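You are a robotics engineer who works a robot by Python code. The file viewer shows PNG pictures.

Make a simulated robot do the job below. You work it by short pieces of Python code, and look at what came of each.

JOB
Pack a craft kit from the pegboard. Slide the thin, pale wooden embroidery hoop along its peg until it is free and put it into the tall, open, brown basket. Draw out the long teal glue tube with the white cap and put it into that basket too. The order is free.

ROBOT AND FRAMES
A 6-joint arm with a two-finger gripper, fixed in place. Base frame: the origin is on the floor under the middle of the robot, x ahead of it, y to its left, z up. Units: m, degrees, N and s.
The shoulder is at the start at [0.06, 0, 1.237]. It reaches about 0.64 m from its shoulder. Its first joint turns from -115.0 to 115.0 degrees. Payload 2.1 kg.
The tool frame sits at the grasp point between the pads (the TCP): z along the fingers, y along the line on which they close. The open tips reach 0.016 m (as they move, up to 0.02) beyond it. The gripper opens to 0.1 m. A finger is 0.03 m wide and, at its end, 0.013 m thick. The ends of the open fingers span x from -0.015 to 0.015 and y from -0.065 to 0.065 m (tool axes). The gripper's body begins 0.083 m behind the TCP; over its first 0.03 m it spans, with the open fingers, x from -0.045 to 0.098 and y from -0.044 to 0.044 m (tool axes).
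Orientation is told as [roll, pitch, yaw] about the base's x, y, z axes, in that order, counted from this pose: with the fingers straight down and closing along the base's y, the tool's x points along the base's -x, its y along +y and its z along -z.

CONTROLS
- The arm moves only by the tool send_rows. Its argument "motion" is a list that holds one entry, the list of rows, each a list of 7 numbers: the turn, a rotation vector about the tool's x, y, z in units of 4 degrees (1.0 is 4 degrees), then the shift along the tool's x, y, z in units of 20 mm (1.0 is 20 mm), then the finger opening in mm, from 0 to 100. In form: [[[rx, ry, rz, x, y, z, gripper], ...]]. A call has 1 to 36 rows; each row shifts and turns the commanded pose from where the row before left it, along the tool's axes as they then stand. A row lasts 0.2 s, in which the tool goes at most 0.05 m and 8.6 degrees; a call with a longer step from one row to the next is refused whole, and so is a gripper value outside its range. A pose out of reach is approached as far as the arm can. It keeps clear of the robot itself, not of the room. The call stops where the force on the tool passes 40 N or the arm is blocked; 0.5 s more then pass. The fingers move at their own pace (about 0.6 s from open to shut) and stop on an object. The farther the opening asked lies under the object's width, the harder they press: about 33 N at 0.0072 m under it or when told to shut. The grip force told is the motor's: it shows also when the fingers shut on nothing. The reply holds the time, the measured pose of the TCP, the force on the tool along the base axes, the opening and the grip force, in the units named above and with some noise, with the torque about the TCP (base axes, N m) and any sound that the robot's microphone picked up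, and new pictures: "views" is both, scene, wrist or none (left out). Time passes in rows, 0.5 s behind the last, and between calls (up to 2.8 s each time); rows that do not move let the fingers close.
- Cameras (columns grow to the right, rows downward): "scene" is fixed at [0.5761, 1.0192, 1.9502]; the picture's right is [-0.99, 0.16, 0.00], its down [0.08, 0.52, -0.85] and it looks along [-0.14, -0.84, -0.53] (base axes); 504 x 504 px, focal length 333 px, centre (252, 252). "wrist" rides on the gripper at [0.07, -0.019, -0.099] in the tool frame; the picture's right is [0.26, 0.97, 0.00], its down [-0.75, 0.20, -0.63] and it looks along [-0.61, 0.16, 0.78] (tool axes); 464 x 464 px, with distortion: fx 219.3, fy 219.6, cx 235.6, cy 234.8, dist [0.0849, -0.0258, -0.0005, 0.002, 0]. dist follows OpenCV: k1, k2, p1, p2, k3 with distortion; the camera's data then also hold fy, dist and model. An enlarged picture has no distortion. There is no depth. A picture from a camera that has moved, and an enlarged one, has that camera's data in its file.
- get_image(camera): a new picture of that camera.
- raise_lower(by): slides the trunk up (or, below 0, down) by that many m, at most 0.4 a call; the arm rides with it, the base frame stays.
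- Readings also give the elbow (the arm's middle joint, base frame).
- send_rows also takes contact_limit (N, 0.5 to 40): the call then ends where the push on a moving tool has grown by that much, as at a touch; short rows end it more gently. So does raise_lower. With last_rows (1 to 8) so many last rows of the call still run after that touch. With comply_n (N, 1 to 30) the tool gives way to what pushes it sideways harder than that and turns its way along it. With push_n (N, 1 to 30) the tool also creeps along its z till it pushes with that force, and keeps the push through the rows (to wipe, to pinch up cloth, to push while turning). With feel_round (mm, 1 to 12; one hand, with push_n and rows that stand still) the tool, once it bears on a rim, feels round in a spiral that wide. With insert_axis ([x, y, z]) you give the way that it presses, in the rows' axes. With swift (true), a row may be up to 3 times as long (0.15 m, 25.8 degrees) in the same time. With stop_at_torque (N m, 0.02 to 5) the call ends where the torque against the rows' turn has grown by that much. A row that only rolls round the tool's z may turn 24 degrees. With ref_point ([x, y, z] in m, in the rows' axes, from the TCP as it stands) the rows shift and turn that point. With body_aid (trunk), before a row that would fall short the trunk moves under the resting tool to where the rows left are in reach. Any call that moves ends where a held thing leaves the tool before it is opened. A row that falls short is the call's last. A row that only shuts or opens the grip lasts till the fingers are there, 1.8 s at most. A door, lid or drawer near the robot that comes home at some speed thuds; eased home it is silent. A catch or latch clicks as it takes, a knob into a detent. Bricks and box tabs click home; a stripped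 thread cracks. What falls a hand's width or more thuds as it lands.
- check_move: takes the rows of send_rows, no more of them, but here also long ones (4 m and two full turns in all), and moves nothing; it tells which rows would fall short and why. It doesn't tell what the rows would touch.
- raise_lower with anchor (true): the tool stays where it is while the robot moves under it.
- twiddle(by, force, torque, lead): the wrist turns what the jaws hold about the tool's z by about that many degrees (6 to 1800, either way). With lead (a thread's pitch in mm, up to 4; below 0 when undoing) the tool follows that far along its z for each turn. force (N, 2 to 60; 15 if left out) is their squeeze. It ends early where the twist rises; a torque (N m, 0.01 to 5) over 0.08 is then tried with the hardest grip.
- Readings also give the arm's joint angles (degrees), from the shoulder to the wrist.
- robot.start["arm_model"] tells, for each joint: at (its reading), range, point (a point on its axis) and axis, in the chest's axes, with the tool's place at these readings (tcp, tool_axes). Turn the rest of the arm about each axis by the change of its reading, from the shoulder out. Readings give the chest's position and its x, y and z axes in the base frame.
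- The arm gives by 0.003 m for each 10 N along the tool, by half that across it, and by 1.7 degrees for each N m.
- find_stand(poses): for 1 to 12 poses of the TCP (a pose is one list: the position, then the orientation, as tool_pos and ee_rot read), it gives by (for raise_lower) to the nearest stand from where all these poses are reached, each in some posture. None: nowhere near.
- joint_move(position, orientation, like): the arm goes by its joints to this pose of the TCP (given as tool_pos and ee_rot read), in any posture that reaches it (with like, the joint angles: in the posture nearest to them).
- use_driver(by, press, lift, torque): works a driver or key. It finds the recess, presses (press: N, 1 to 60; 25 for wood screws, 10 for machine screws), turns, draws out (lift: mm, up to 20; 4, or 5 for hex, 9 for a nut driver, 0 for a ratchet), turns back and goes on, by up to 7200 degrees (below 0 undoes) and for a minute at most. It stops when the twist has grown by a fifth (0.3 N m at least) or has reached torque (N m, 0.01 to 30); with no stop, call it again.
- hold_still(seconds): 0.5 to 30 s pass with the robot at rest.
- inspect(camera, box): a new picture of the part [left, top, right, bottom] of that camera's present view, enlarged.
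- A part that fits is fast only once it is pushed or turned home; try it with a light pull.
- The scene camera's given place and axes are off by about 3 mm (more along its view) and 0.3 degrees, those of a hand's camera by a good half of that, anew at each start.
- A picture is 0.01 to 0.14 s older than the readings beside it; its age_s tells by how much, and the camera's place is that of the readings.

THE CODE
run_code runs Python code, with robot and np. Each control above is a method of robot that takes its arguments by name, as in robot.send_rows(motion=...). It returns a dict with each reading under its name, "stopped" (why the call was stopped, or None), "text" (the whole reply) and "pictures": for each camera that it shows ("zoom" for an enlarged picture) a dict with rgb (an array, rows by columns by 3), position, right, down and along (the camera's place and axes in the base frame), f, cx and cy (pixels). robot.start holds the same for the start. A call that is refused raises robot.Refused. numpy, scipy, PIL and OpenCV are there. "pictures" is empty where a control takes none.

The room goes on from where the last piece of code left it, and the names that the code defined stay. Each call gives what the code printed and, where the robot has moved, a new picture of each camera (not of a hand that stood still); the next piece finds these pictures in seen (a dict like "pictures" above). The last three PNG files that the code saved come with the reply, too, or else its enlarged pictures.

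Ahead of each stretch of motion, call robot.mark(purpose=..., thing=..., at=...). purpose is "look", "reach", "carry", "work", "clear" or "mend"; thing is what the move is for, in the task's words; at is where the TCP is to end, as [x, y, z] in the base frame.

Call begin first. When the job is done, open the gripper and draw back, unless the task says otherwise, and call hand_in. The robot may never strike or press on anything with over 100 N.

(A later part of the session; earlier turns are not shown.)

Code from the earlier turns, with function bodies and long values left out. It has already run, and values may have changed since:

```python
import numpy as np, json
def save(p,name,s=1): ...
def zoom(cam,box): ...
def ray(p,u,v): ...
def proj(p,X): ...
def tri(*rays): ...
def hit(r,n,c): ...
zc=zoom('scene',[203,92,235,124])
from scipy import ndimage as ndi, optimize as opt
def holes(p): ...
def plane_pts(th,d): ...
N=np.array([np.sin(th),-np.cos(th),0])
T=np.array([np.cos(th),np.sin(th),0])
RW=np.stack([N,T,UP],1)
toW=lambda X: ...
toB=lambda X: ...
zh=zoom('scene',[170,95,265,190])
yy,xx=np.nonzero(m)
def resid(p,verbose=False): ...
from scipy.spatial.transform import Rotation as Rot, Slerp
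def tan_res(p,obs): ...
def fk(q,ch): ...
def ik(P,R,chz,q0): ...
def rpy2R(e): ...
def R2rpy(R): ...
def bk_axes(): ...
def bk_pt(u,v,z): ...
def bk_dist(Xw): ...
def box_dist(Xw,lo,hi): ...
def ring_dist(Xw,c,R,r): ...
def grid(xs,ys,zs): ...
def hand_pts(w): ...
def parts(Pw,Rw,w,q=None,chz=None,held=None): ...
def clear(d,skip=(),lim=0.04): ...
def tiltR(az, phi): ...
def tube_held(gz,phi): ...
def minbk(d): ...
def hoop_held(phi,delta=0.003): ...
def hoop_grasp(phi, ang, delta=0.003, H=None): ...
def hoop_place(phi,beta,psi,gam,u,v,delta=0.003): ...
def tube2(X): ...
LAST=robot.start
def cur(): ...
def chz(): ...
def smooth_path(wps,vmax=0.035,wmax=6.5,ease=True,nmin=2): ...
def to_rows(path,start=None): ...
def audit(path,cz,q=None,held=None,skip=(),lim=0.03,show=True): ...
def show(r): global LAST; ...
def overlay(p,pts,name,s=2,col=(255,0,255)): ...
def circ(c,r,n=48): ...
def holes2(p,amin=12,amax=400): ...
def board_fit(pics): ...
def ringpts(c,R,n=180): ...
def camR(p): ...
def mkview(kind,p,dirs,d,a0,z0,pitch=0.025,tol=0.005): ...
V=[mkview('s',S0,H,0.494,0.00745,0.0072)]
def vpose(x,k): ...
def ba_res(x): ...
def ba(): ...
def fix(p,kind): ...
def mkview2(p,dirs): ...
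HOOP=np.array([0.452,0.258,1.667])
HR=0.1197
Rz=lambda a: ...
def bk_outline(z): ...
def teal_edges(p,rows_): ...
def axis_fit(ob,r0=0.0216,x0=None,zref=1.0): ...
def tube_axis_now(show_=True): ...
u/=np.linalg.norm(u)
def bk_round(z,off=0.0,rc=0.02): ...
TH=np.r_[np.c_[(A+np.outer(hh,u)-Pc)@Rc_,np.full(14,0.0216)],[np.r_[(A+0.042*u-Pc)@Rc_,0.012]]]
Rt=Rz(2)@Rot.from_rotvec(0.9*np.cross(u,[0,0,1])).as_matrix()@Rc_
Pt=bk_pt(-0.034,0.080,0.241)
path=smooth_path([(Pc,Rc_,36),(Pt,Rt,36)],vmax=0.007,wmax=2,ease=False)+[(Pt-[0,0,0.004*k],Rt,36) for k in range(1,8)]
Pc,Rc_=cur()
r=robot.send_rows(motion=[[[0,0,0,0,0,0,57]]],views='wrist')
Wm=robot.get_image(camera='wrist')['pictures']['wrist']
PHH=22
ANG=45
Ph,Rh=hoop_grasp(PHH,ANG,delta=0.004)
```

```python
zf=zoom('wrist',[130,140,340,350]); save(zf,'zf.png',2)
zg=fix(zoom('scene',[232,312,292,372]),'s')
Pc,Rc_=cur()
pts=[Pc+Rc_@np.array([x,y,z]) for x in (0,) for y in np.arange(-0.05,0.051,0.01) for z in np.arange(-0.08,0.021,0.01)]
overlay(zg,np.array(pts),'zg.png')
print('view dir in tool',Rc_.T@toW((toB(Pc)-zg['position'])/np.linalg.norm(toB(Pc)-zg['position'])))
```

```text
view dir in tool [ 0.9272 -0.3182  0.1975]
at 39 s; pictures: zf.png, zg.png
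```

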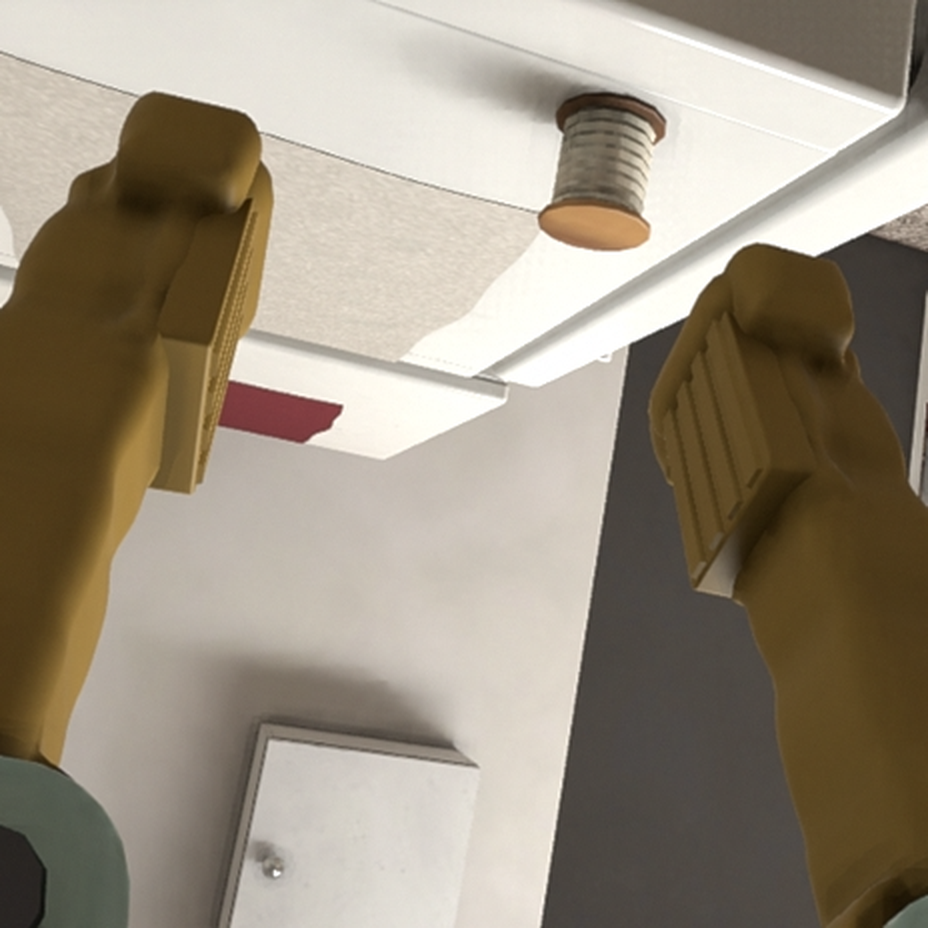

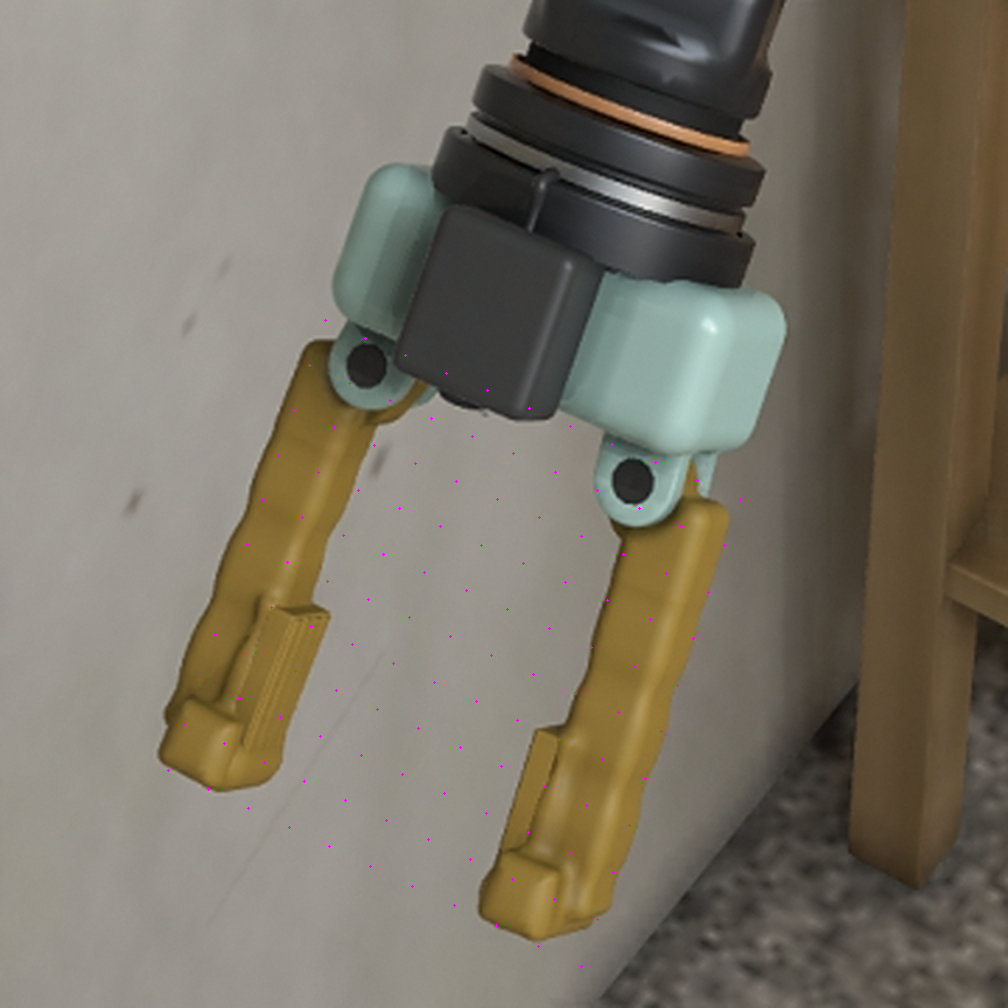

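```python
PHH=24; ANG=45
def hand_pts(w):
    al=np.arctan((0.047-w)/0.16); f=[]
    for z in np.linspace(0.014,-0.07,9):
        yo=w/2+0.019-(z-0.005)*np.tan(al) if z>-0.03 else None
        if yo is None:
            y1=w/2+0.019+0.035*np.tan(al); yo=y1+(0.048-y1)*(-0.03-z)/0.04
        for sg in (1,-1):
            for x in (-0.009,0.009): f.append([x,sg*yo,z,0])
    for sg in (1,-1):
        for x in (-0.015,0.015): f.append([x,sg*(w/2+0.013-0.014*np.tan(al)),0.019,0])
    return dict(fing=np.array(f),body=np.r_[grid([-0.022,0.022],[-0.044,0.044],[-0.083,-0.113]),grid([-0.045],[-0.02,0.02],[-0.083,-0.125])],
      cam=grid([0.05,0.098],[-0.044,0.005],[-0.083,-0.125]),
      wrist=np.array([[0,0,z,0.038] for z in np.linspace(-0.12,-0.2,6)]+[[0,0,-0.22,0.045]]))
Ph,Rh=hoop_grasp(PHH,ANG,delta=0.004)
Ph=Ph+0.005*Rh[:,1]
appr=np.cos(np.radians(8))*Rh[:,2]-np.sin(np.radians(8))*(-Rh[:,1])*-1
appr=np.cos(np.radians(8))*Rh[:,2]-np.sin(np.radians(8))*Rh[:,1]*(-1)
print('appr n-angle',np.degrees(np.arcsin(appr[0])))
for sg in (1,-1):
    v=np.cos(np.radians(8))*Rh[:,2]+sg*np.sin(np.radians(8))*Rh[:,1]; print(sg,np.degrees(np.arcsin(v[0])))
qg,e=ik(toB(Ph),RW@Rh,chz(),[45,30,0,90,138,90,-110]); print(qg,e,clear(parts(Ph,Rh,0.026,qg,chz()),skip=('tube',)))
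```

```text
appr n-angle 16.000000000000004
1 16.000000000000004
-1 32.00000000000001
[  47.0778   28.9963    0.       95.6736  138.478    93.1222 -112.2869] 9.730167452896256e-13 {'board/fing': 0.004, 'board/body': 0.032, 'board/cam': 0.032, 'hoop/fing': 0.019}
at 39 s; pictures: none, as the robot has not moved
```

```python
appr=np.cos(np.radians(6))*Rh[:,2]+np.sin(np.radians(6))*Rh[:,1]
Phpre=Ph-0.05*appr+np.array([-0.004,0,0])
Pvia=Phpre-0.03*appr+np.array([-0.04,0,0])
qv,e=ik(toB(Pvia),RW@Rh,chz(),qg); print(qv.round(0),e)
qa=np.array(LAST['joint angles']); ch=np.array([-0.0004,0.0013,chz()])
P0,R0=cur()
def jpose(s):
    p,R,_=fk(qa+(qv-qa)*s,ch); return toW(p),RW.T@R
for s in np.linspace(0,1,6): print(s,jpose(s)[0])
wps=[(P0,R0,56)]+[(jpose(s)[0]+np.array([-dn,0,0]),jpose(s)[1],g) for s,dn,g in ((0.25,0.0,48),(0.5,0.005,40),(0.75,0.01,32))]+[(Pvia,Rh,27),(Phpre,Rh,27)]
path=smooth_path(wps,vmax=0.04,wmax=6.5)
audit(path,chz(),skip=('tube',),lim=0.06)
rows=to_rows(path); print(np.abs(np.array(rows)).max(0), max(np.linalg.norm(r[3:6]) for r in rows)*.02)
print([np.round(p[0],3).tolist() for p in path])
print(robot.check_move(motion=[rows])['text'])
```

```text
[  60.   25.    0.  122.  127.  115. -123.] 5.867456164705289e-09
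0.0 [0.143  0.4679 1.0141]
0.2 [0.2522 0.4739 1.1179]
0.4 [0.3507 0.4247 1.2311]
0.6000000000000001 [0.4121 0.3326 1.3434]
0.8 [0.4211 0.2212 1.4449]
1.0 [0.3771 0.1184 1.5274]
[[-21, 77, 88, 141, 31, -166], [-17, 75, 91, 140, 35, -165], [-12, 72, 93, 139, 40, -163], [-8, 69, 94, 138, 44, -160], [-5, 67, 95, 137, 47, -157], [-2, 65, 95, 138, 51, -154], [2, 62, 96, 137, 55, -152], [6, 59, 98, 136, 59, -150], [11, 56, 101, 135, 64, -148], [16, 53, 104, 135, 69, -146], [19, 50, 107, 135, 74, -145], [23, 47, 110, 134, 78, -143], [28, 43, 113, 133, 82, -141], [32, 40, 115, 132, 87, -138], [37, 38, 116, 131, 92, -136], [42, 36, 117, 130, 98, -134], [48, 33, 120, 128, 105, -132], [54, 30, 122, 126, 111, -129], [59, 27, 122, 125, 114, -126], [60, 25, 121, 127, 114, -122], [56, 27, 112, 131, 108, -118], [54, 30, 105, 134, 104, -116]]
n 22 ik err 0.0 max dq [6.4 3.5 0.  9.  4.1 6.9 4.1] {'blue/fing': -0.009, 'blue/body': 0.005, 'blue/wrist': 0.021, 'red/wrist': 0.039, 'blue/cam': 0.005, 'red/fore': 0.056, 'red/body': 0.042, 'red/cam': 0.017, 'board/fing': 0.023, 'hoop/fing': 0.038, 'board/body': 0.051, 'board/cam': 0.051}
[ 0.4186  1.3888  0.9731  2.113   1.3678  1.2373 55.2774] 0.047981445976444985
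[[0.157, 0.468, 1.025], [0.181, 0.468, 1.046], [0.209, 0.467, 1.072], [0.236, 0.467, 1.099], [0.261, 0.467, 1.126], [0.285, 0.466, 1.153], [0.31, 0.458, 1.182], [0.335, 0.441, 1.211], [0.357, 0.42, 1.24], [0.374, 0.397, 1.27], [0.386, 0.375, 1.298], [0.395, 0.35, 1.326], [0.404, 0.322, 1.354], [0.41, 0.293, 1.382], [0.414, 0.263, 1.409], [0.413, 0.232, 1.435], [0.403, 0.193, 1.462], [0.391, 0.155, 1.488], [0.38, 0.127, 1.512], [0.378, 0.119, 1.53], [0.405, 0.129, 1.542], [0.426, 0.139, 1.548]]
every row is in reach
at 39 s; pictures: scene, wrist
```

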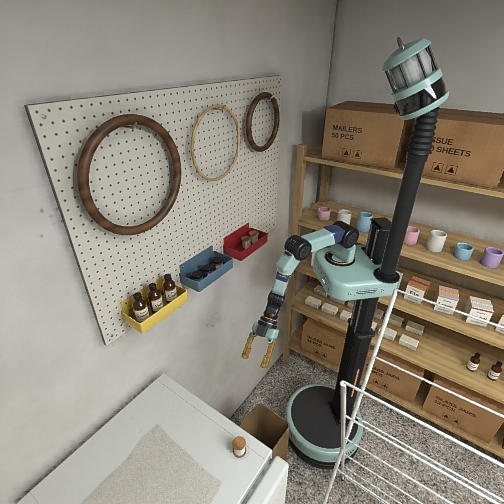

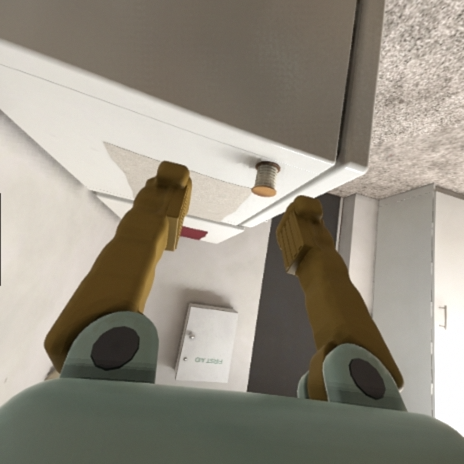

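```python
sl=Slerp([0,1],Rot.from_matrix([R0,Rh]))
Rs=lambda s: sl(s).as_matrix()
wps=[(P0,R0,56),(np.array([0.215,0.47,1.17]),Rs(0.22),48),(np.array([0.295,0.40,1.33]),Rs(0.5),40),(np.array([0.372,0.25,1.475]),Rs(0.8),30),(Phpre+[-0.022,0.018,-0.014],Rs(0.97),27),(Phpre,Rh,27)]
path=smooth_path(wps,vmax=0.04,wmax=6.5)
audit(path,chz(),skip=('tube',),lim=0.06)
rows=to_rows(path); print(np.abs(np.array(rows)).max(0), max(np.linalg.norm(r[3:6]) for r in rows)*.02)
print([np.round(p[0],3).tolist() for p in path])
print(robot.check_move(motion=[rows])['text'])
```

```text
[[-22, 76, 90, 142, 31, -167], [-19, 70, 95, 142, 35, -168], [-16, 64, 100, 141, 39, -168], [-13, 59, 104, 140, 43, -167], [-10, 55, 107, 138, 47, -166], [-7, 50, 110, 137, 51, -165], [-2, 46, 113, 135, 56, -164], [2, 42, 117, 133, 62, -163], [7, 38, 120, 131, 67, -161], [12, 35, 121, 129, 72, -158], [17, 32, 122, 127, 77, -155], [22, 30, 123, 125, 81, -152], [28, 28, 123, 123, 86, -148], [33, 27, 122, 122, 90, -144], [38, 26, 121, 122, 95, -140], [43, 26, 119, 124, 99, -135], [47, 26, 118, 126, 103, -130], [51, 26, 115, 129, 106, -125], [53, 28, 110, 132, 106, -119], [54, 30, 105, 134, 104, -116]]
n 20 ik err 0.0 max dq [5.5 6.  0.  5.5 2.9 5.6 5.8] {'blue/cam': 0.053, 'hoop/fing': 0.036, 'board/fing': 0.023, 'board/body': 0.051, 'board/cam': 0.051}
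[ 0.3812  1.4748  0.3192  1.7557  0.8857  1.2544 55.1686] 0.041177131177539614
[[0.151, 0.468, 1.031], [0.164, 0.469, 1.06], [0.181, 0.47, 1.097], [0.197, 0.47, 1.132], [0.214, 0.47, 1.167], [0.23, 0.466, 1.202], [0.247, 0.454, 1.236], [0.264, 0.437, 1.27], [0.281, 0.418, 1.302], [0.296, 0.399, 1.332], [0.311, 0.378, 1.36], [0.325, 0.353, 1.388], [0.339, 0.325, 1.414], [0.352, 0.296, 1.439], [0.365, 0.266, 1.463], [0.377, 0.236, 1.485], [0.386, 0.202, 1.506], [0.397, 0.169, 1.525], [0.413, 0.148, 1.54], [0.426, 0.139, 1.548]]
every row is in reach
at 39 s; pictures: scene, wrist
```

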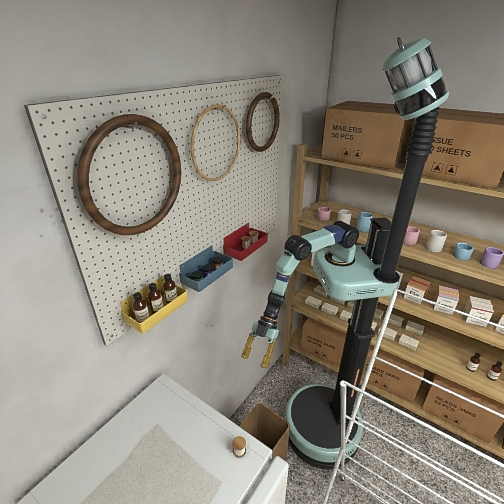

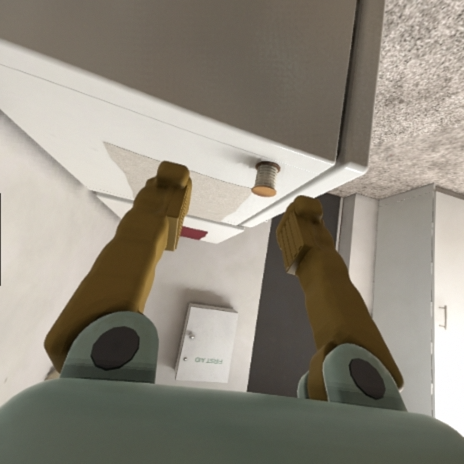

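```python
for i,r_ in enumerate(rows): r_[6]=57.0 if i<4 else 27.0
show(robot.send_rows(motion=[rows]))
print(Phpre,np.degrees(Rot.from_matrix(cur()[1].T@Rh).as_rotvec()))
```

```text
stopped: None | W pos [0.4269 0.1377 1.5488] | F [0.1, -0.2, 0.8] M [-0.01, 0.0, -0.01] | grip 0.0265 0.0 | q [53.9, 29.7, 0.0, 104.6, 133.4, 103.9, -115.7] | chest 1.3528
["joints allow a turn about the tool's z of: [280.0, -50.0]"]
[0.4264 0.1386 1.5476] [ 0.166  -0.1806  0.334 ]
at 44 s; pictures: scene, wrist
```

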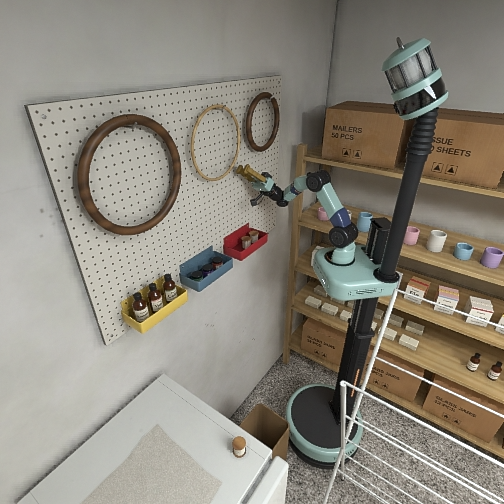

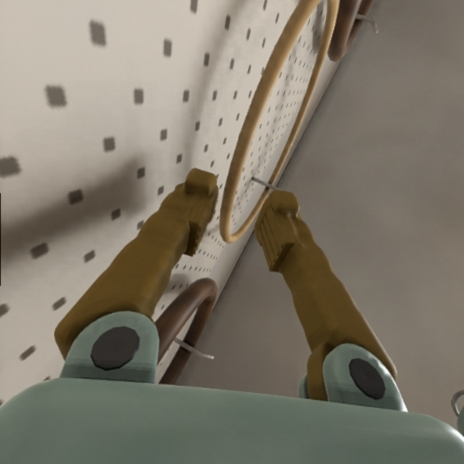

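```python
W4=seen['wrist']; Pc,Rc_=cur()
zA=zoom('wrist',[170,140,320,290]); zB=zoom('wrist',[190,0,370,180])
zl1=zoom('wrist',[0,0,230,230]); zl2=zoom('wrist',[0,180,200,380]); zl3=zoom('wrist',[130,20,260,170])
D4=np.array([ray(z,u,v)[1] for z in [zl1,zl2,zl3] for u,v in holes2(z,amax=900)])
V.append(mkview2(W4,D4)); XB=ba()
def fixv(p,k):
    c=XB[13:19]+XB[19+6*k:25+6*k]
    R=camR(p); R2=R@Rot.from_rotvec(c[3:]).as_matrix(); q=dict(p)
    q['position']=p['position']+R@c[:3]; q['right'],q['down'],q['along']=R2.T; return q
zAf,zBf=fixv(zA,4),fixv(zB,4)
print(XB[19+24:25+24])
overlay(zAf,ringpts(HOOP,HR),'zA.png'); overlay(zBf,ringpts(HOOP,HR),'zB.png')
zC=fix(zoom('scene',[215,145,295,225]),'s'); overlay(zC,ringpts(HOOP,HR),'zC.png')
```

```text
44 of 47 median err 0.0027250052147140902
board [ 0.4838 -0.0049  0.0248  0.0248  0.261   1.4137 -0.0001] sd [0.0013 0.0014 0.0001 0.0001 0.0008 0.0005] 
scene [ 0.0008 -0.0009 -0.0031] [0.015  0.1715 0.1976] wrist [0.0001 0.0016 0.0005] [ 0.0729 -0.139  -0.1321] rms 0.6495469634316573
[ 0.0003 -0.     -0.0002  0.0049 -0.0006 -0.0008]
at 44 s; pictures: zA.png, zB.png, zC.png
```

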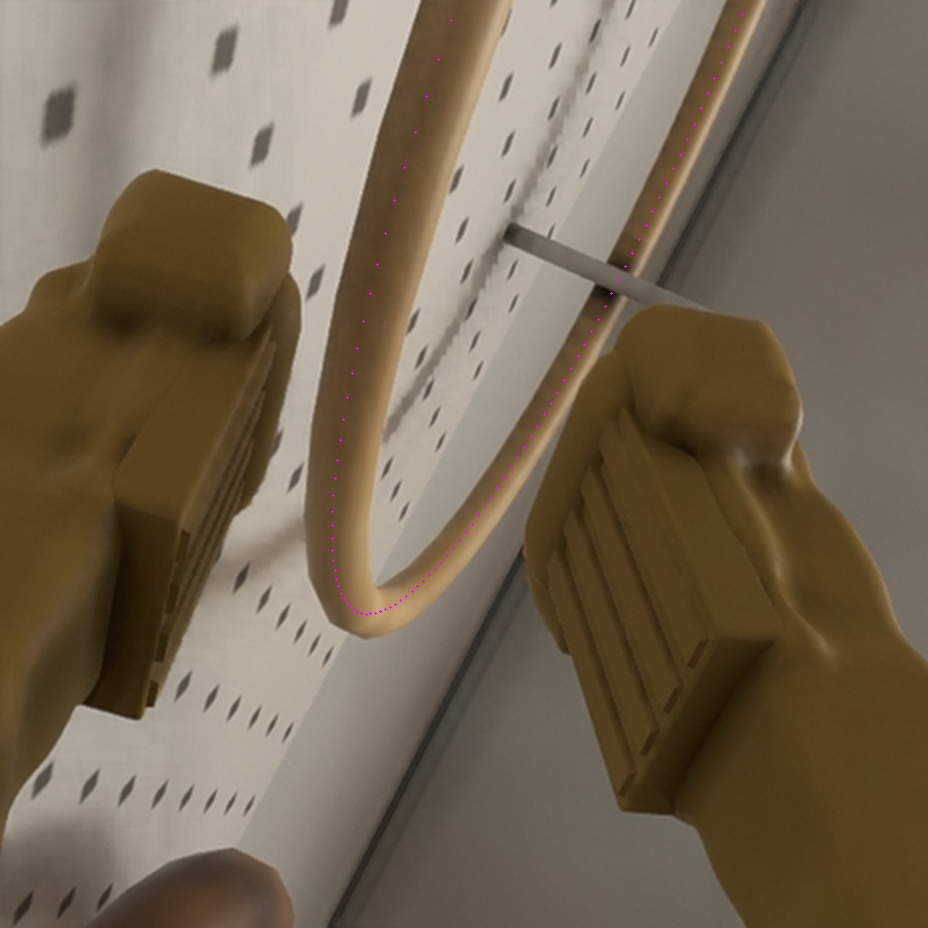

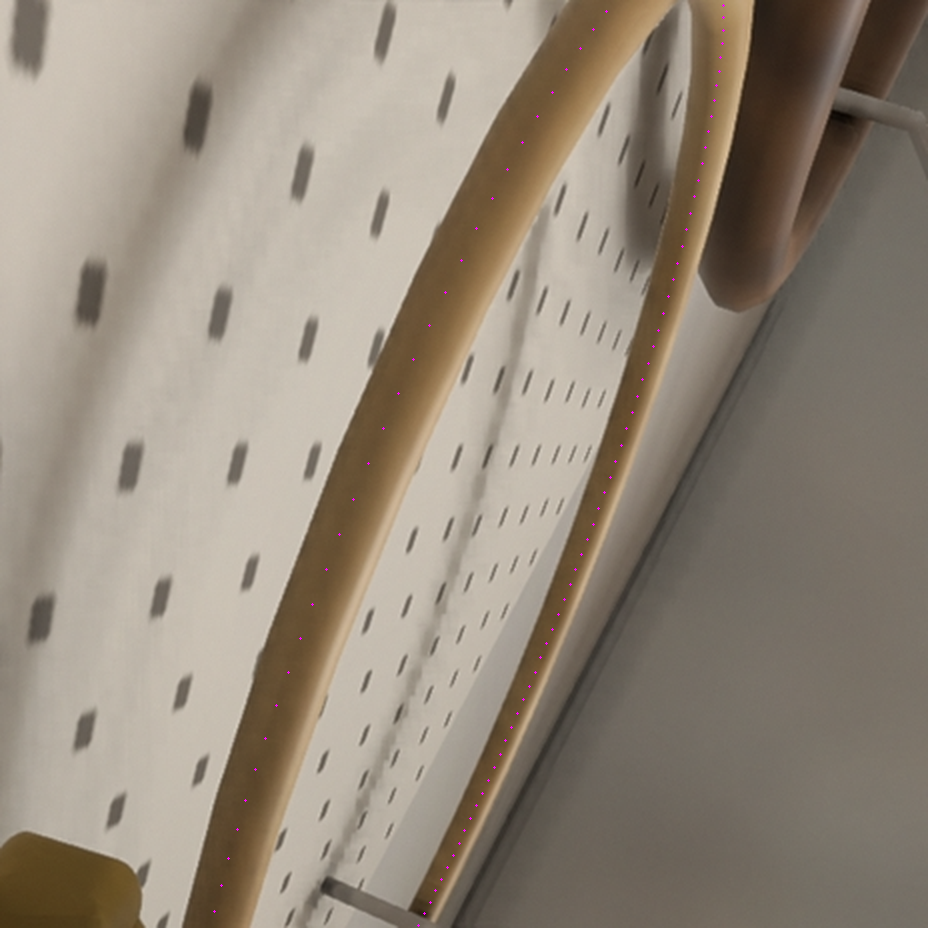

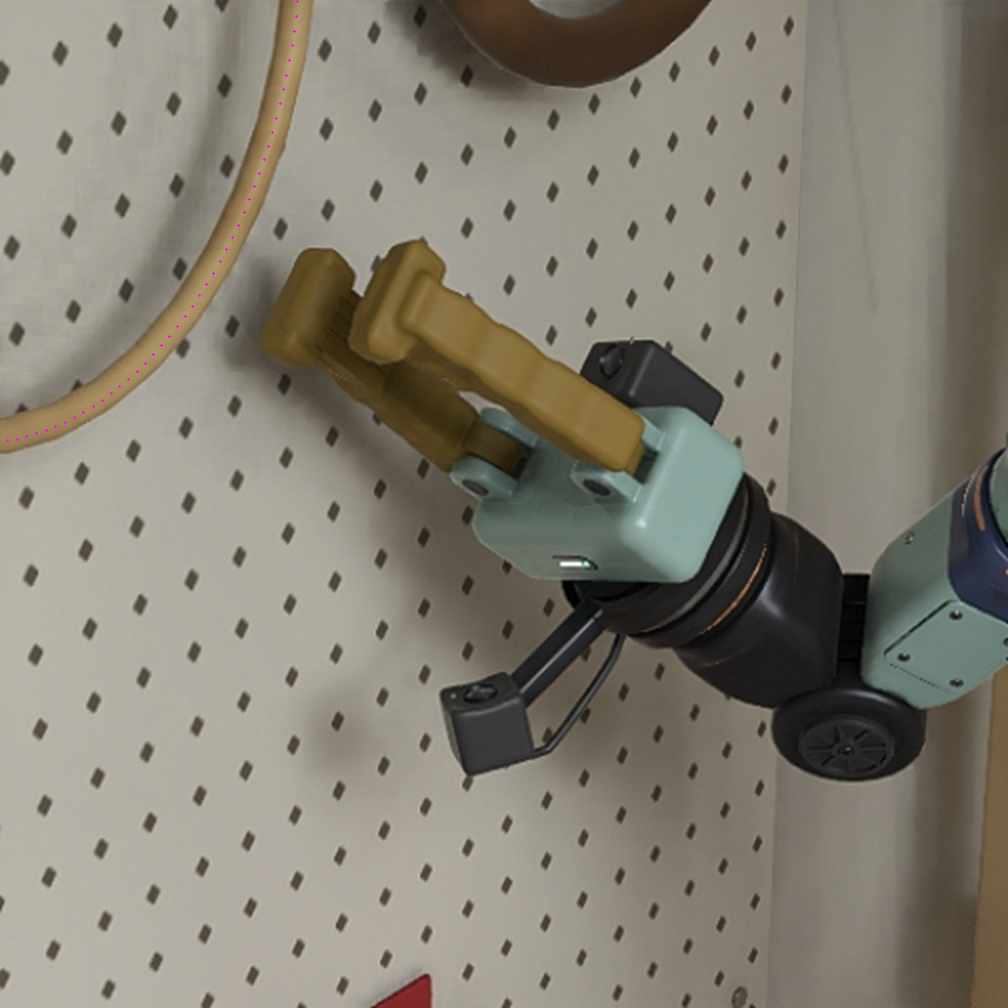

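```python
def tool_hit(p,u,v,x):
    o,d=ray(p,u/2,v/2); o=Rc_.T@(toW(o)-Pc); d=Rc_.T@toW(d); return o+d*(x-o[0])/d[0]
for nm,(u_,v_,x_) in dict(Ltip_in=(288,250,0.012),Ltip_out=(103,235,0.013),Ltip_end=(215,185,0.013),Lpad_front=(272,340,0.01),Lpad_rear=(182,522,0.01),Rtip_in=(622,345,0.013),Rtip_out=(797,400,0.013),Rpad_front=(623,412,0.01),Rpad_rear=(707,640,0.01)).items():
    print(nm,tool_hit(zAf,u_,v_,x_))
# hoop edges in wrist zooms (2x px): pairs across the tube
pairsA=[((420,2),(503,20)),((372,165),(450,180)),((340,300),(412,312)),((312,420),(385,428)),((305,520),(370,515)),((368,637),(374,585)),((475,555),(445,530)),((545,450),(517,437)),((665,230),(638,215)),((740,65),(708,50))]
pairsB=[((500,100),(578,140)),((425,255),(500,300)),((345,430),(418,470)),((255,680),(320,700)),((640,290),(678,305)),((575,510),(605,522)),((500,705),(525,718)),((692,100),(738,105))]
ob=[ray(zAf,u/2,v/2) for pr in pairsA for u,v in pr]+[ray(zBf,u/2,v/2) for pr in pairsB for u,v in pr]
zhf=fix(zh,'s'); sub=np.random.default_rng(0).choice(len(xx),600,replace=False)
Dh=toW(np.array([ray(zhf,u+.5,v+.5)[1] for u,v in zip(xx[sub],yy[sub])])); Cf=toW(zhf['position'])
al=np.linspace(0,2*np.pi,1440,endpoint=False)
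def ring3(p):
    Rr=Rot.from_rotvec([0,p[4],p[5]]).as_matrix(); return p[:3]+p[3]*np.c_[0*al,np.cos(al),np.sin(al)]@Rr.T,Rr
def hres(p):
    X,Rr=ring3(p); r=[]
    for o,d in ob:
        o=toW(o);d=toW(d); r.append((np.linalg.norm(np.cross(X-o,d),axis=1).min()-p[6])/0.0005)
    n=Rr[:,0]; Y=Cf+Dh*((n@(p[:3]-Cf))/(Dh@n))[:,None]
    r+=list((np.linalg.norm(Y-p[:3],axis=1)-p[3])/0.01)
    return np.array(r)
s=opt.least_squares(hres,np.r_[HOOP,HR,0,0,0.005],x_scale=0.001,loss='soft_l1'); print(s.x,np.degrees(s.x[4:6]),np.round(s.fun[:36]*0.5,1)); HP=s.x
X,Rr=ring3(HP); gp=X[np.argmin(np.abs(al-np.radians(225)))]; print('grip point',gp,'board there',XB[0]-XB[1]*(gp[1]-0.25),'top',X[360])
zcf=fix(zc,'s')
Xr=toW(hit(ray(zAf,510/2,233/2),N,XB[0])); print('peg root',Xr)
Xc,e=tri(ray(zAf,618/2,279/2),ray(zcf,420/2,535/2)); print('peg under hoop',toW(Xc),e)
for nm,w in dict(mid=(420,535),bend=(592,562),tip=(703,425),tiptop=(690,398)).items(): print(nm,toW(hit(ray(zcf,w[0]/2,w[1]/2),T,HP[1])))
```

```text
Ltip_in [ 0.012  -0.015   0.0174]
Ltip_out [ 0.013  -0.0306  0.0096]
Ltip_end [ 0.013  -0.0228  0.0251]
Lpad_front [ 0.01   -0.015   0.0041]
Lpad_rear [ 0.01   -0.0191 -0.0233]
Rtip_in [0.013  0.0163 0.0127]
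Rtip_out [0.013  0.0331 0.0102]
Rpad_front [0.01   0.0166 0.0059]
Rpad_rear [ 0.01    0.0192 -0.0242]
[ 0.452   0.2582  1.6682  0.1195  0.0007 -0.0075  0.0047] [ 0.0424 -0.4274] [ 0.  -0.2 -0.1 -0.1 -0.3 -0.   0.5  0.   0.4 -0.2 -0.4  0.1 -0.2  0.2
 -0.  -1.3  0.8 -1.7  0.6 -0.6  0.6  0.4 -0.1  1.   0.2  0.5 -0.2 -0.4
  1.  -0.9  0.4 -0.8  0.7 -1.3 -1.6  0.8]
grip point [0.4513 0.1737 1.5837] board there 0.48342815675130973 top [0.4521 0.2582 1.7877]
peg root [0.4838 0.2601 1.7824]
peg under hoop [0.4502 0.2583 1.7795] [0.0014, 0.0014]
mid [0.4486 0.2582 1.7802]
bend [0.4259 0.2582 1.7796]
tip [0.4107 0.2582 1.7936]
tiptop [0.4122 0.2582 1.7959]
at 44 s; pictures: none, as the robot has not moved
```

```python
HOOP=HP[:3].copy(); HR=0.1195
gp=np.array([0.4515,0.1737,1.5837])
Ph=gp-0.008*Rh[:,2]+0.0058*Rh[:,1]
Pc,Rc_=cur()
print(Ph, Rh.T@(Ph-Pc))
path=[(Pc+(Ph-0.03*appr-Pc)*s,Rh,27) for s in (0.3,0.65,1.0)]+[(Ph-k*appr,Rh,27) for k in (0.023,0.016,0.009,0.003,0)]
audit(path,chz(),skip=('tube',))
show(robot.send_rows(motion=[to_rows(path)],contact_limit=4.0))
print(Rh.T@(gp-cur()[0]),np.degrees(Rot.from_matrix(cur()[1].T@Rh).as_rotvec()))
zA=fix(zoom('wrist',[170,130,320,280]),'w'); overlay(zA,ring3(HP)[0][::8],'zA.png')
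zC=fix(zoom('scene',[205,140,265,200]),'s'); overlay(zC,ring3(HP)[0][::8],'zC.png')
```

```text
[0.4429 0.1702 1.5802] [0.0008 0.0037 0.0478]
[[53, 30, 104, 134, 103, -115], [52, 30, 103, 135, 102, -115], [51, 29, 102, 136, 100, -114], [50, 29, 101, 136, 99, -114], [50, 29, 100, 137, 97, -113], [49, 29, 99, 138, 96, -113], [48, 29, 97, 138, 95, -113], [47, 28, 97, 138, 94, -113]]
n 8 ik err 0.0 max dq [0.9 0.3 0.  1.2 0.7 1.5 0.4] {'board/fing': 0.006, 'hoop/fing': 0.015}
stopped: None | W pos [0.4432 0.1713 1.5795] | F [-0.9, 0.9, -0.4] M [-0.01, -0.01, -0.01] | grip 0.0265 0.1 | q [47.3, 28.4, 0.0, 97.4, 138.6, 94.1, -112.7] | chest 1.3528
["joints allow a turn about the tool's z of: [280.0, -60.0]"]
[-0.0013 -0.0057  0.0076] [-0.0506  0.2537 -0.1676]
at 46 s; pictures: scene, wrist, zA.png, zC.png
```

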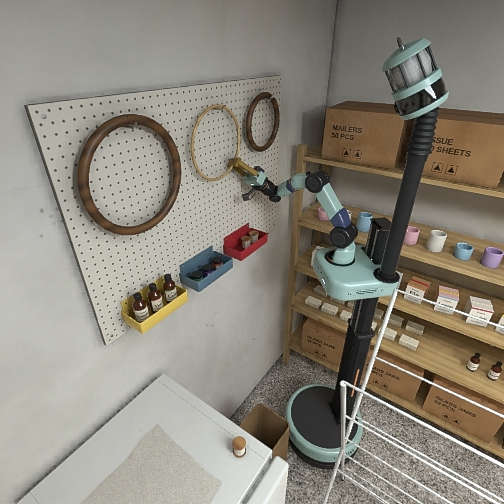

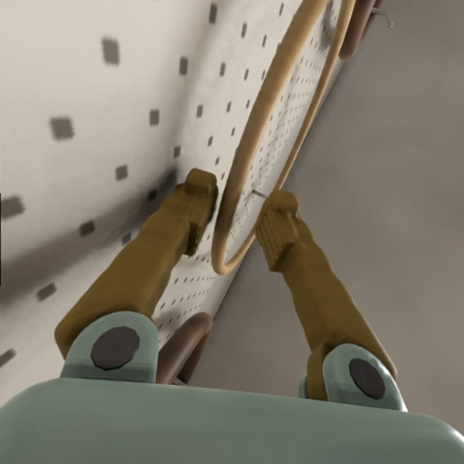

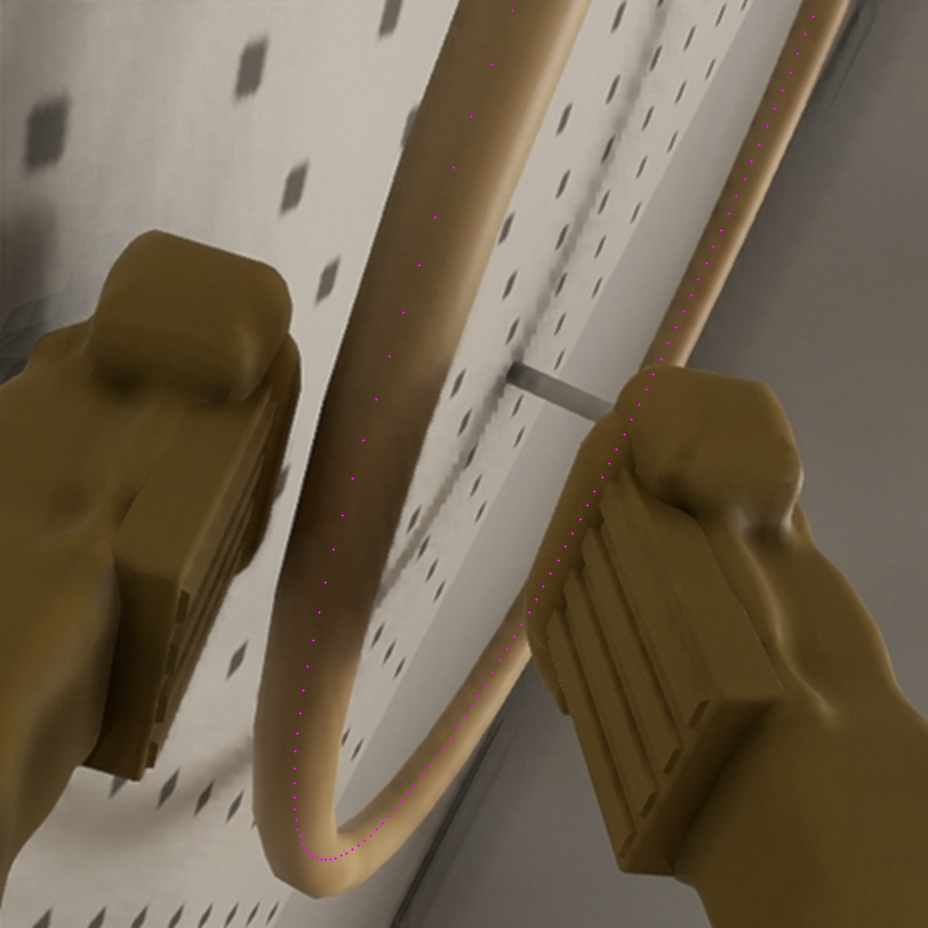

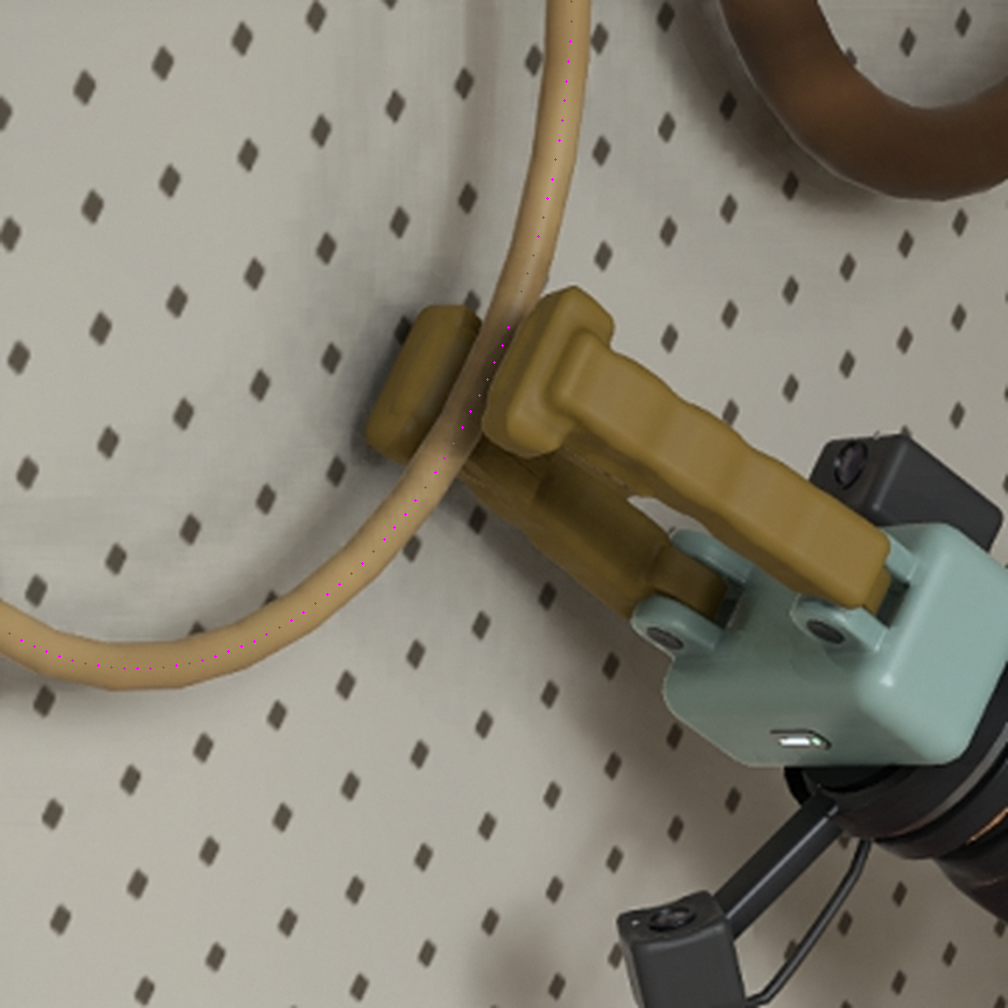

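```python
show(robot.send_rows(motion=[[[0,0,0,0,0,0,0]]]))
zA=fix(zoom('wrist',[170,130,320,280]),'w'); overlay(zA,ring3(HP)[0][::8],'zA.png')
zC=fix(zoom('scene',[170,95,265,190]),'s'); overlay(zC,ring3(HP)[0][::8],'zC.png')
```

```text
stopped: None | W pos [0.4428 0.1715 1.5799] | F [0.3, 0.4, 2.1] M [0.05, -0.01, -0.01] | grip 0.0094 33.1 | q [47.2, 28.3, 0.0, 97.5, 138.6, 94.1, -112.7] | chest 1.351
['mean force: [0.04, 0.15, 0.45]', "joints allow a turn about the tool's z of: [280.0, -60.0]"]
at 47 s; pictures: scene, wrist, zA.png, zC.png
```

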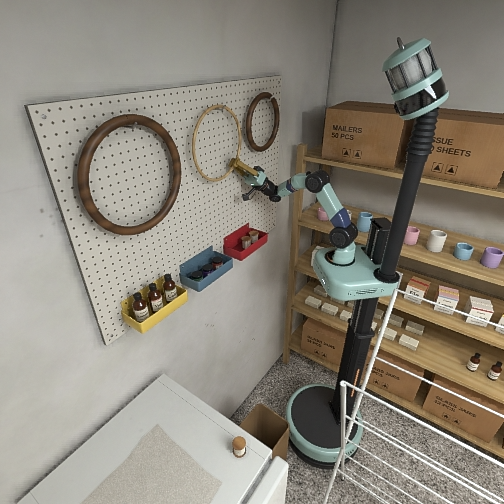

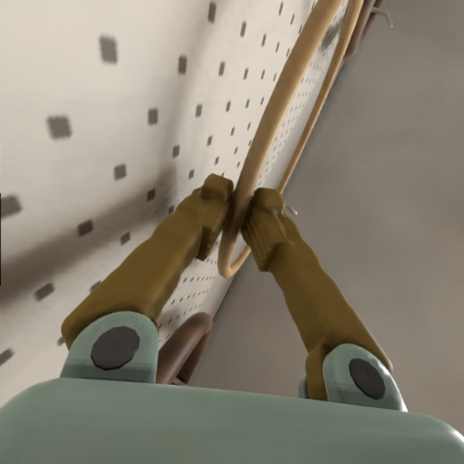

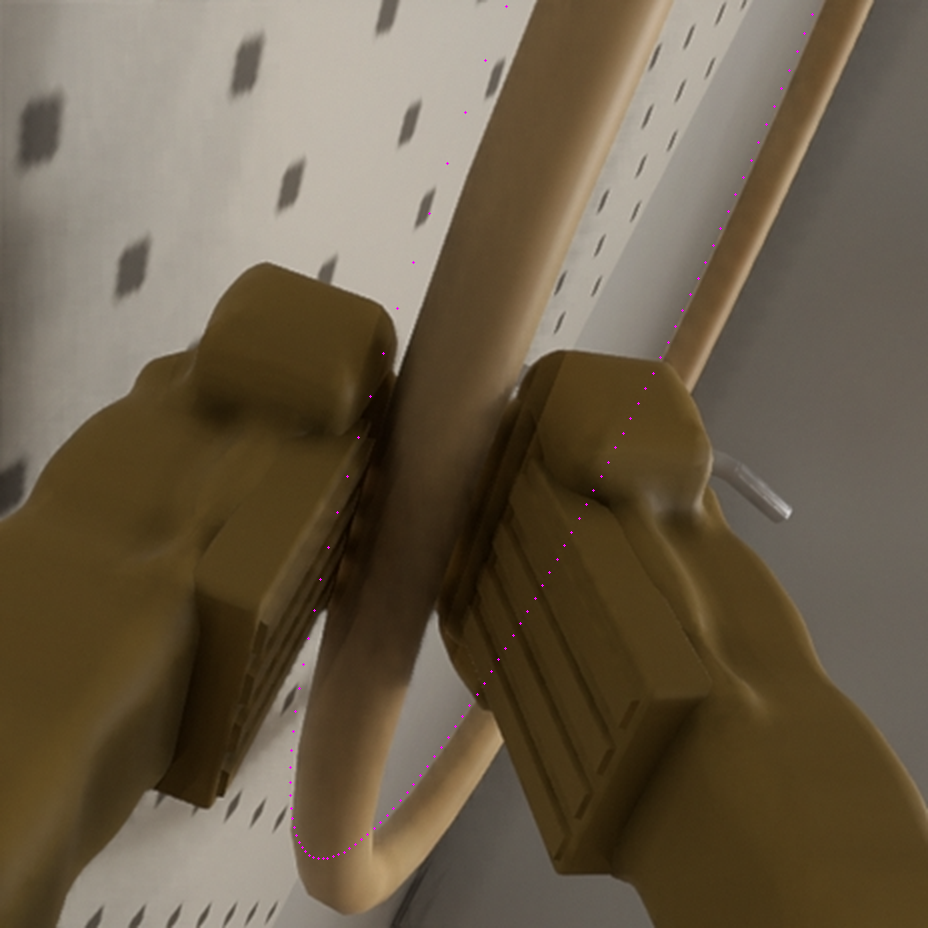

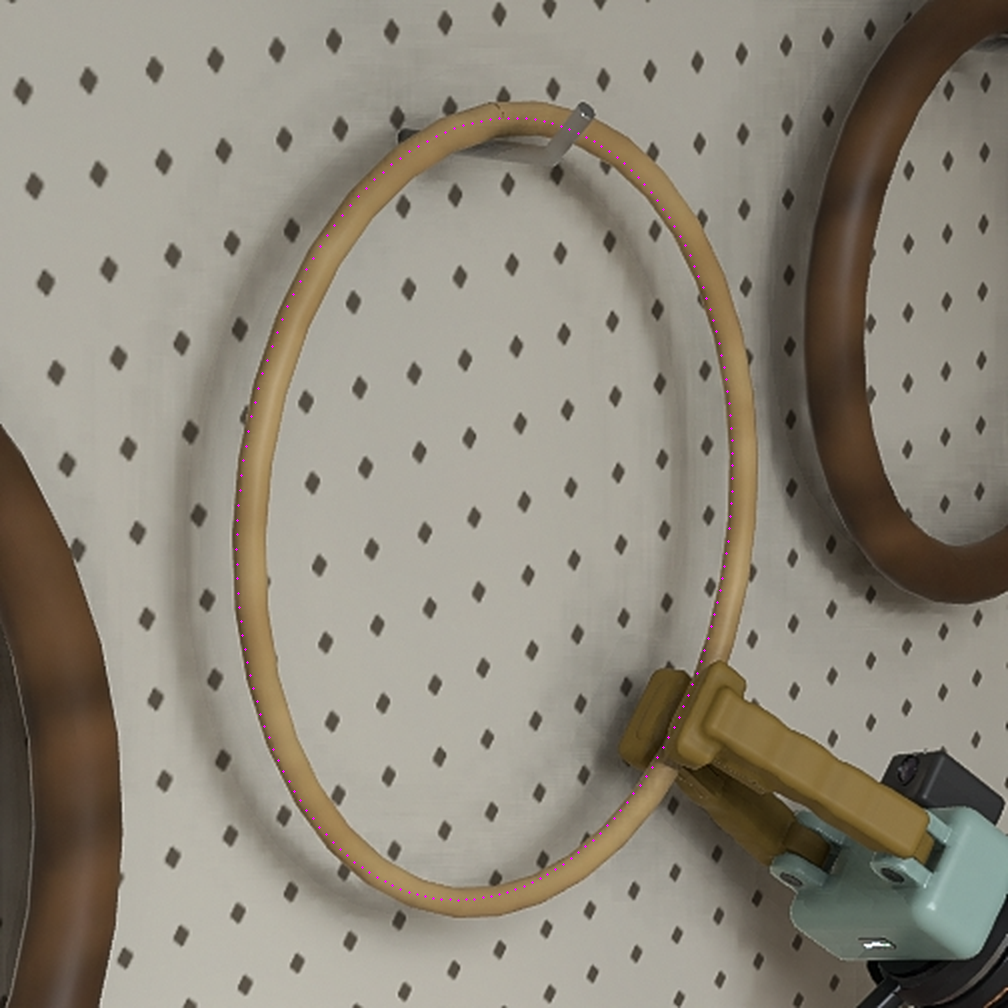

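```python
Pc,Rc_=cur()
offs=[(-0.005,0.002),(-0.012,0.005),(-0.020,0.011),(-0.028,0.018),(-0.038,0.023),(-0.050,0.025),(-0.063,0.025),(-0.075,0.024)]
path=[(Pc+[a,0,b],Rc_,0) for a,b in offs]
audit(path,chz(),skip=('tube','hoop'))
robot.mark(purpose='work',thing='thin, pale wooden embroidery hoop',at=[float(x) for x in toB(path[-1][0])])
show(robot.send_rows(motion=[to_rows(path)],contact_limit=5.0))
zC=fix(zoom('scene',[185,90,295,200]),'s'); save(zC,'zC.png',2)
```

```text
[[47, 27, 99, 139, 94, -113], [47, 25, 101, 139, 94, -113], [47, 22, 103, 139, 94, -113], [47, 20, 106, 139, 94, -112], [47, 17, 108, 139, 94, -112], [48, 14, 112, 138, 94, -113], [48, 11, 116, 138, 95, -113], [48, 8, 120, 138, 96, -114]]
n 8 ik err 0.0 max dq [0.1 3.  0.  4.3 0.2 1.  0.8] {'board/fing': 0.025}
stopped: None | W pos [0.3677 0.1684 1.6062] | F [0.3, 0.4, -1.0] M [-0.04, 0.05, 0.0] | grip 0.0094 32.8 | q [48.5, 8.1, 0.0, 120.5, 137.7, 96.8, -113.9] | chest 1.351
["joints allow a turn about the tool's z of: [280.0, -50.0]"]
at 51 s; pictures: scene, wrist, zC.png
```

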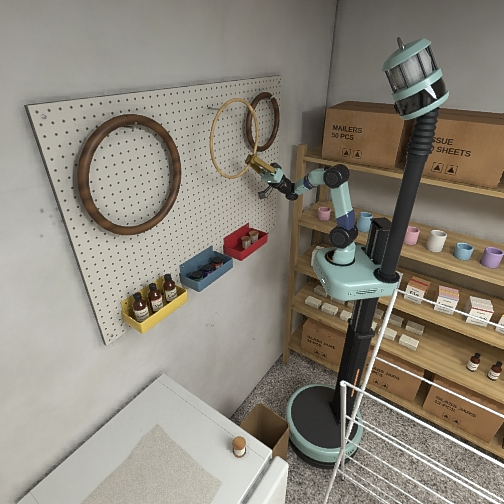

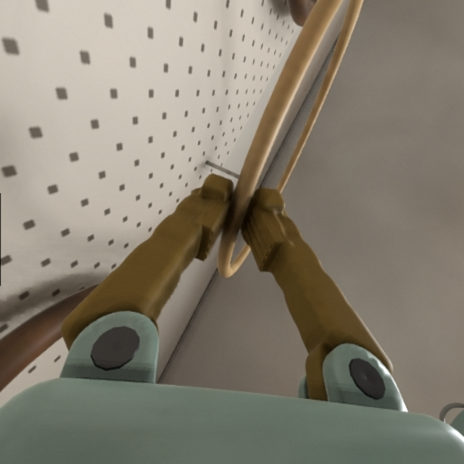

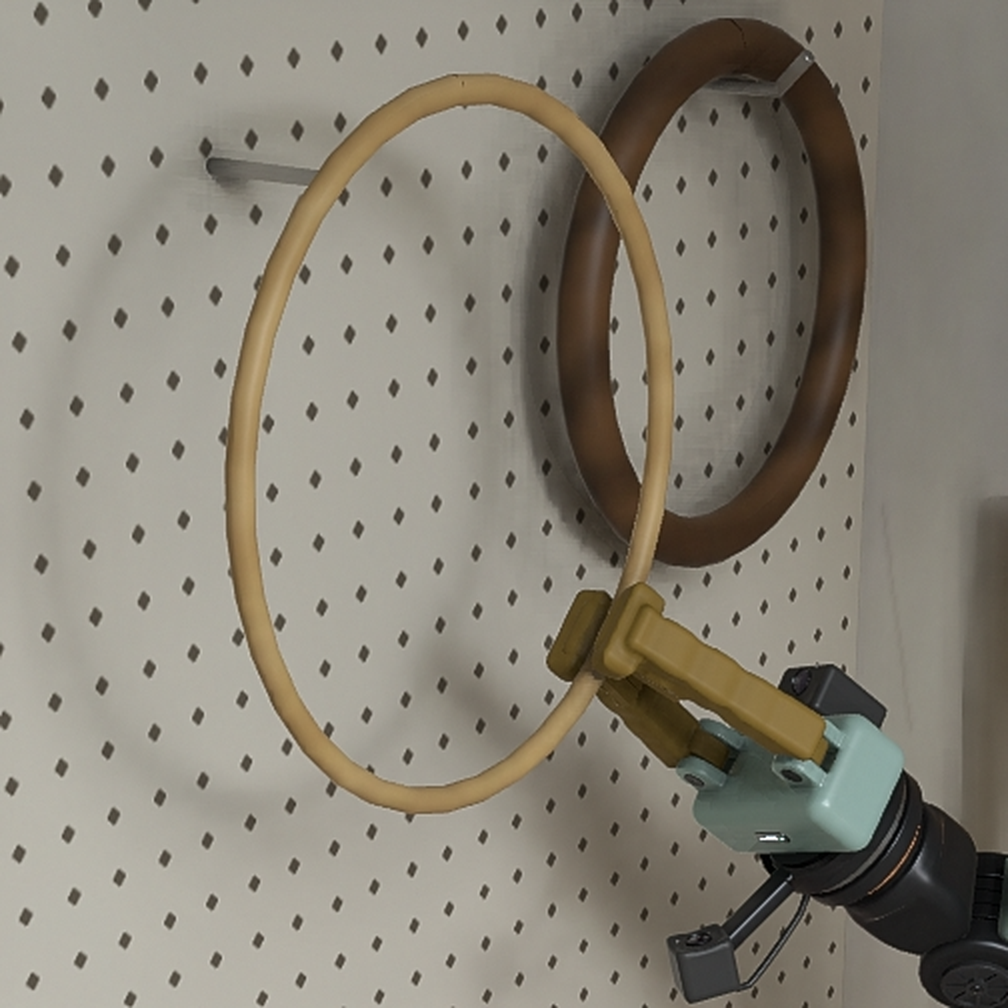

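```python
def pale_mask(p):
    rgb=np.asarray(p['rgb']).astype(float); R_,G_,B_=rgb[...,0],rgb[...,1],rgb[...,2]
    return (R_-B_>42)&(R_>110)&(B_>0.42*R_)&(G_>0.72*R_)
def ring_tool(p):   # p: centre(3), two tilts of the axis, in tool frame
    Rr=Rot.from_rotvec([p[3],0,0]).as_matrix()@Rot.from_rotvec([0,0,p[4]]).as_matrix()
    return p[:3]+HR*np.c_[np.cos(al),0*al,np.sin(al)]@Rr.T,Rr
def fit_held(pairs_rays,center_rays,x0):
    P,R=cur()
    er=[(R.T@(toW(o)-P),R.T@toW(d)) for o,d in pairs_rays]; cr=[(R.T@(toW(o)-P),R.T@toW(d)) for o,d in center_rays]
    def f(p):
        X,_=ring_tool(p); r=[(np.linalg.norm(np.cross(X-o,d),axis=1).min()-0.0047)/0.0006 for o,d in er]
        r+=[np.linalg.norm(np.cross(X-o,d),axis=1).min()/0.006 for o,d in cr]
        return np.array(r)
    s=opt.least_squares(f,x0,x_scale=[.001,.001,.001,.01,.01],loss='soft_l1'); return s
zA=fix(zoom('wrist',[170,130,320,280]),'w'); zB=fix(zoom('wrist',[210,0,390,180]),'w')
m=pale_mask(zC); lab,n=ndi.label(m); m=lab==(1+np.argmax(ndi.sum(m,lab,range(1,n+1)))); yy2,xx2=np.nonzero(m); sub=np.random.default_rng(1).choice(len(xx2),200,replace=False)
cr=[ray(zC,u+.5,v+.5) for u,v in zip(xx2[sub],yy2[sub])]
pairs=[(532,5),(672,5),(445,240),(560,275),(310,710),(400,715),(294,830),(372,840),(345,913),(812,5),(872,5),(690,305),(727,325)]
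sφ,cφ=np.sin(np.radians(PHH)),np.cos(np.radians(PHH))
x0=np.r_[np.array([0,0,0.008])+HR*np.array([0,sφ,cφ]),-np.radians(PHH),0]
s=fit_held([ray(zA,u/2,v/2) for u,v in pairs],cr,x0); print(x0,s.x,np.degrees(s.x[3:]),np.round(s.fun[:len(pairs)]*.6,1)); HT=s.x
Pc,Rc_=cur(); Xh=Pc+ring_tool(HT)[0]@Rc_.T
overlay(zA,Xh[::8],'zA.png'); overlay(zB,Xh[::8],'zB.png'); overlay(zC,Xh[::8],'zC.png')
print('closest to tcp',ring_tool(HT)[0][np.argmin(np.linalg.norm(ring_tool(HT)[0],axis=1))])
```

```text
[ 0.      0.0486  0.1172 -0.4189  0.    ] [ 0.002   0.049   0.1151 -0.409  -0.0038] [-23.4361  -0.2172] [ 0.   0.5 -0.   0.5  0.1 -0.1  0.9 -0.7  1.2  1.9  0.8 -0.2  1. ]
closest to tcp [-0.0001  0.0015  0.0055]
at 51 s; pictures: zA.png, zB.png, zC.png
```

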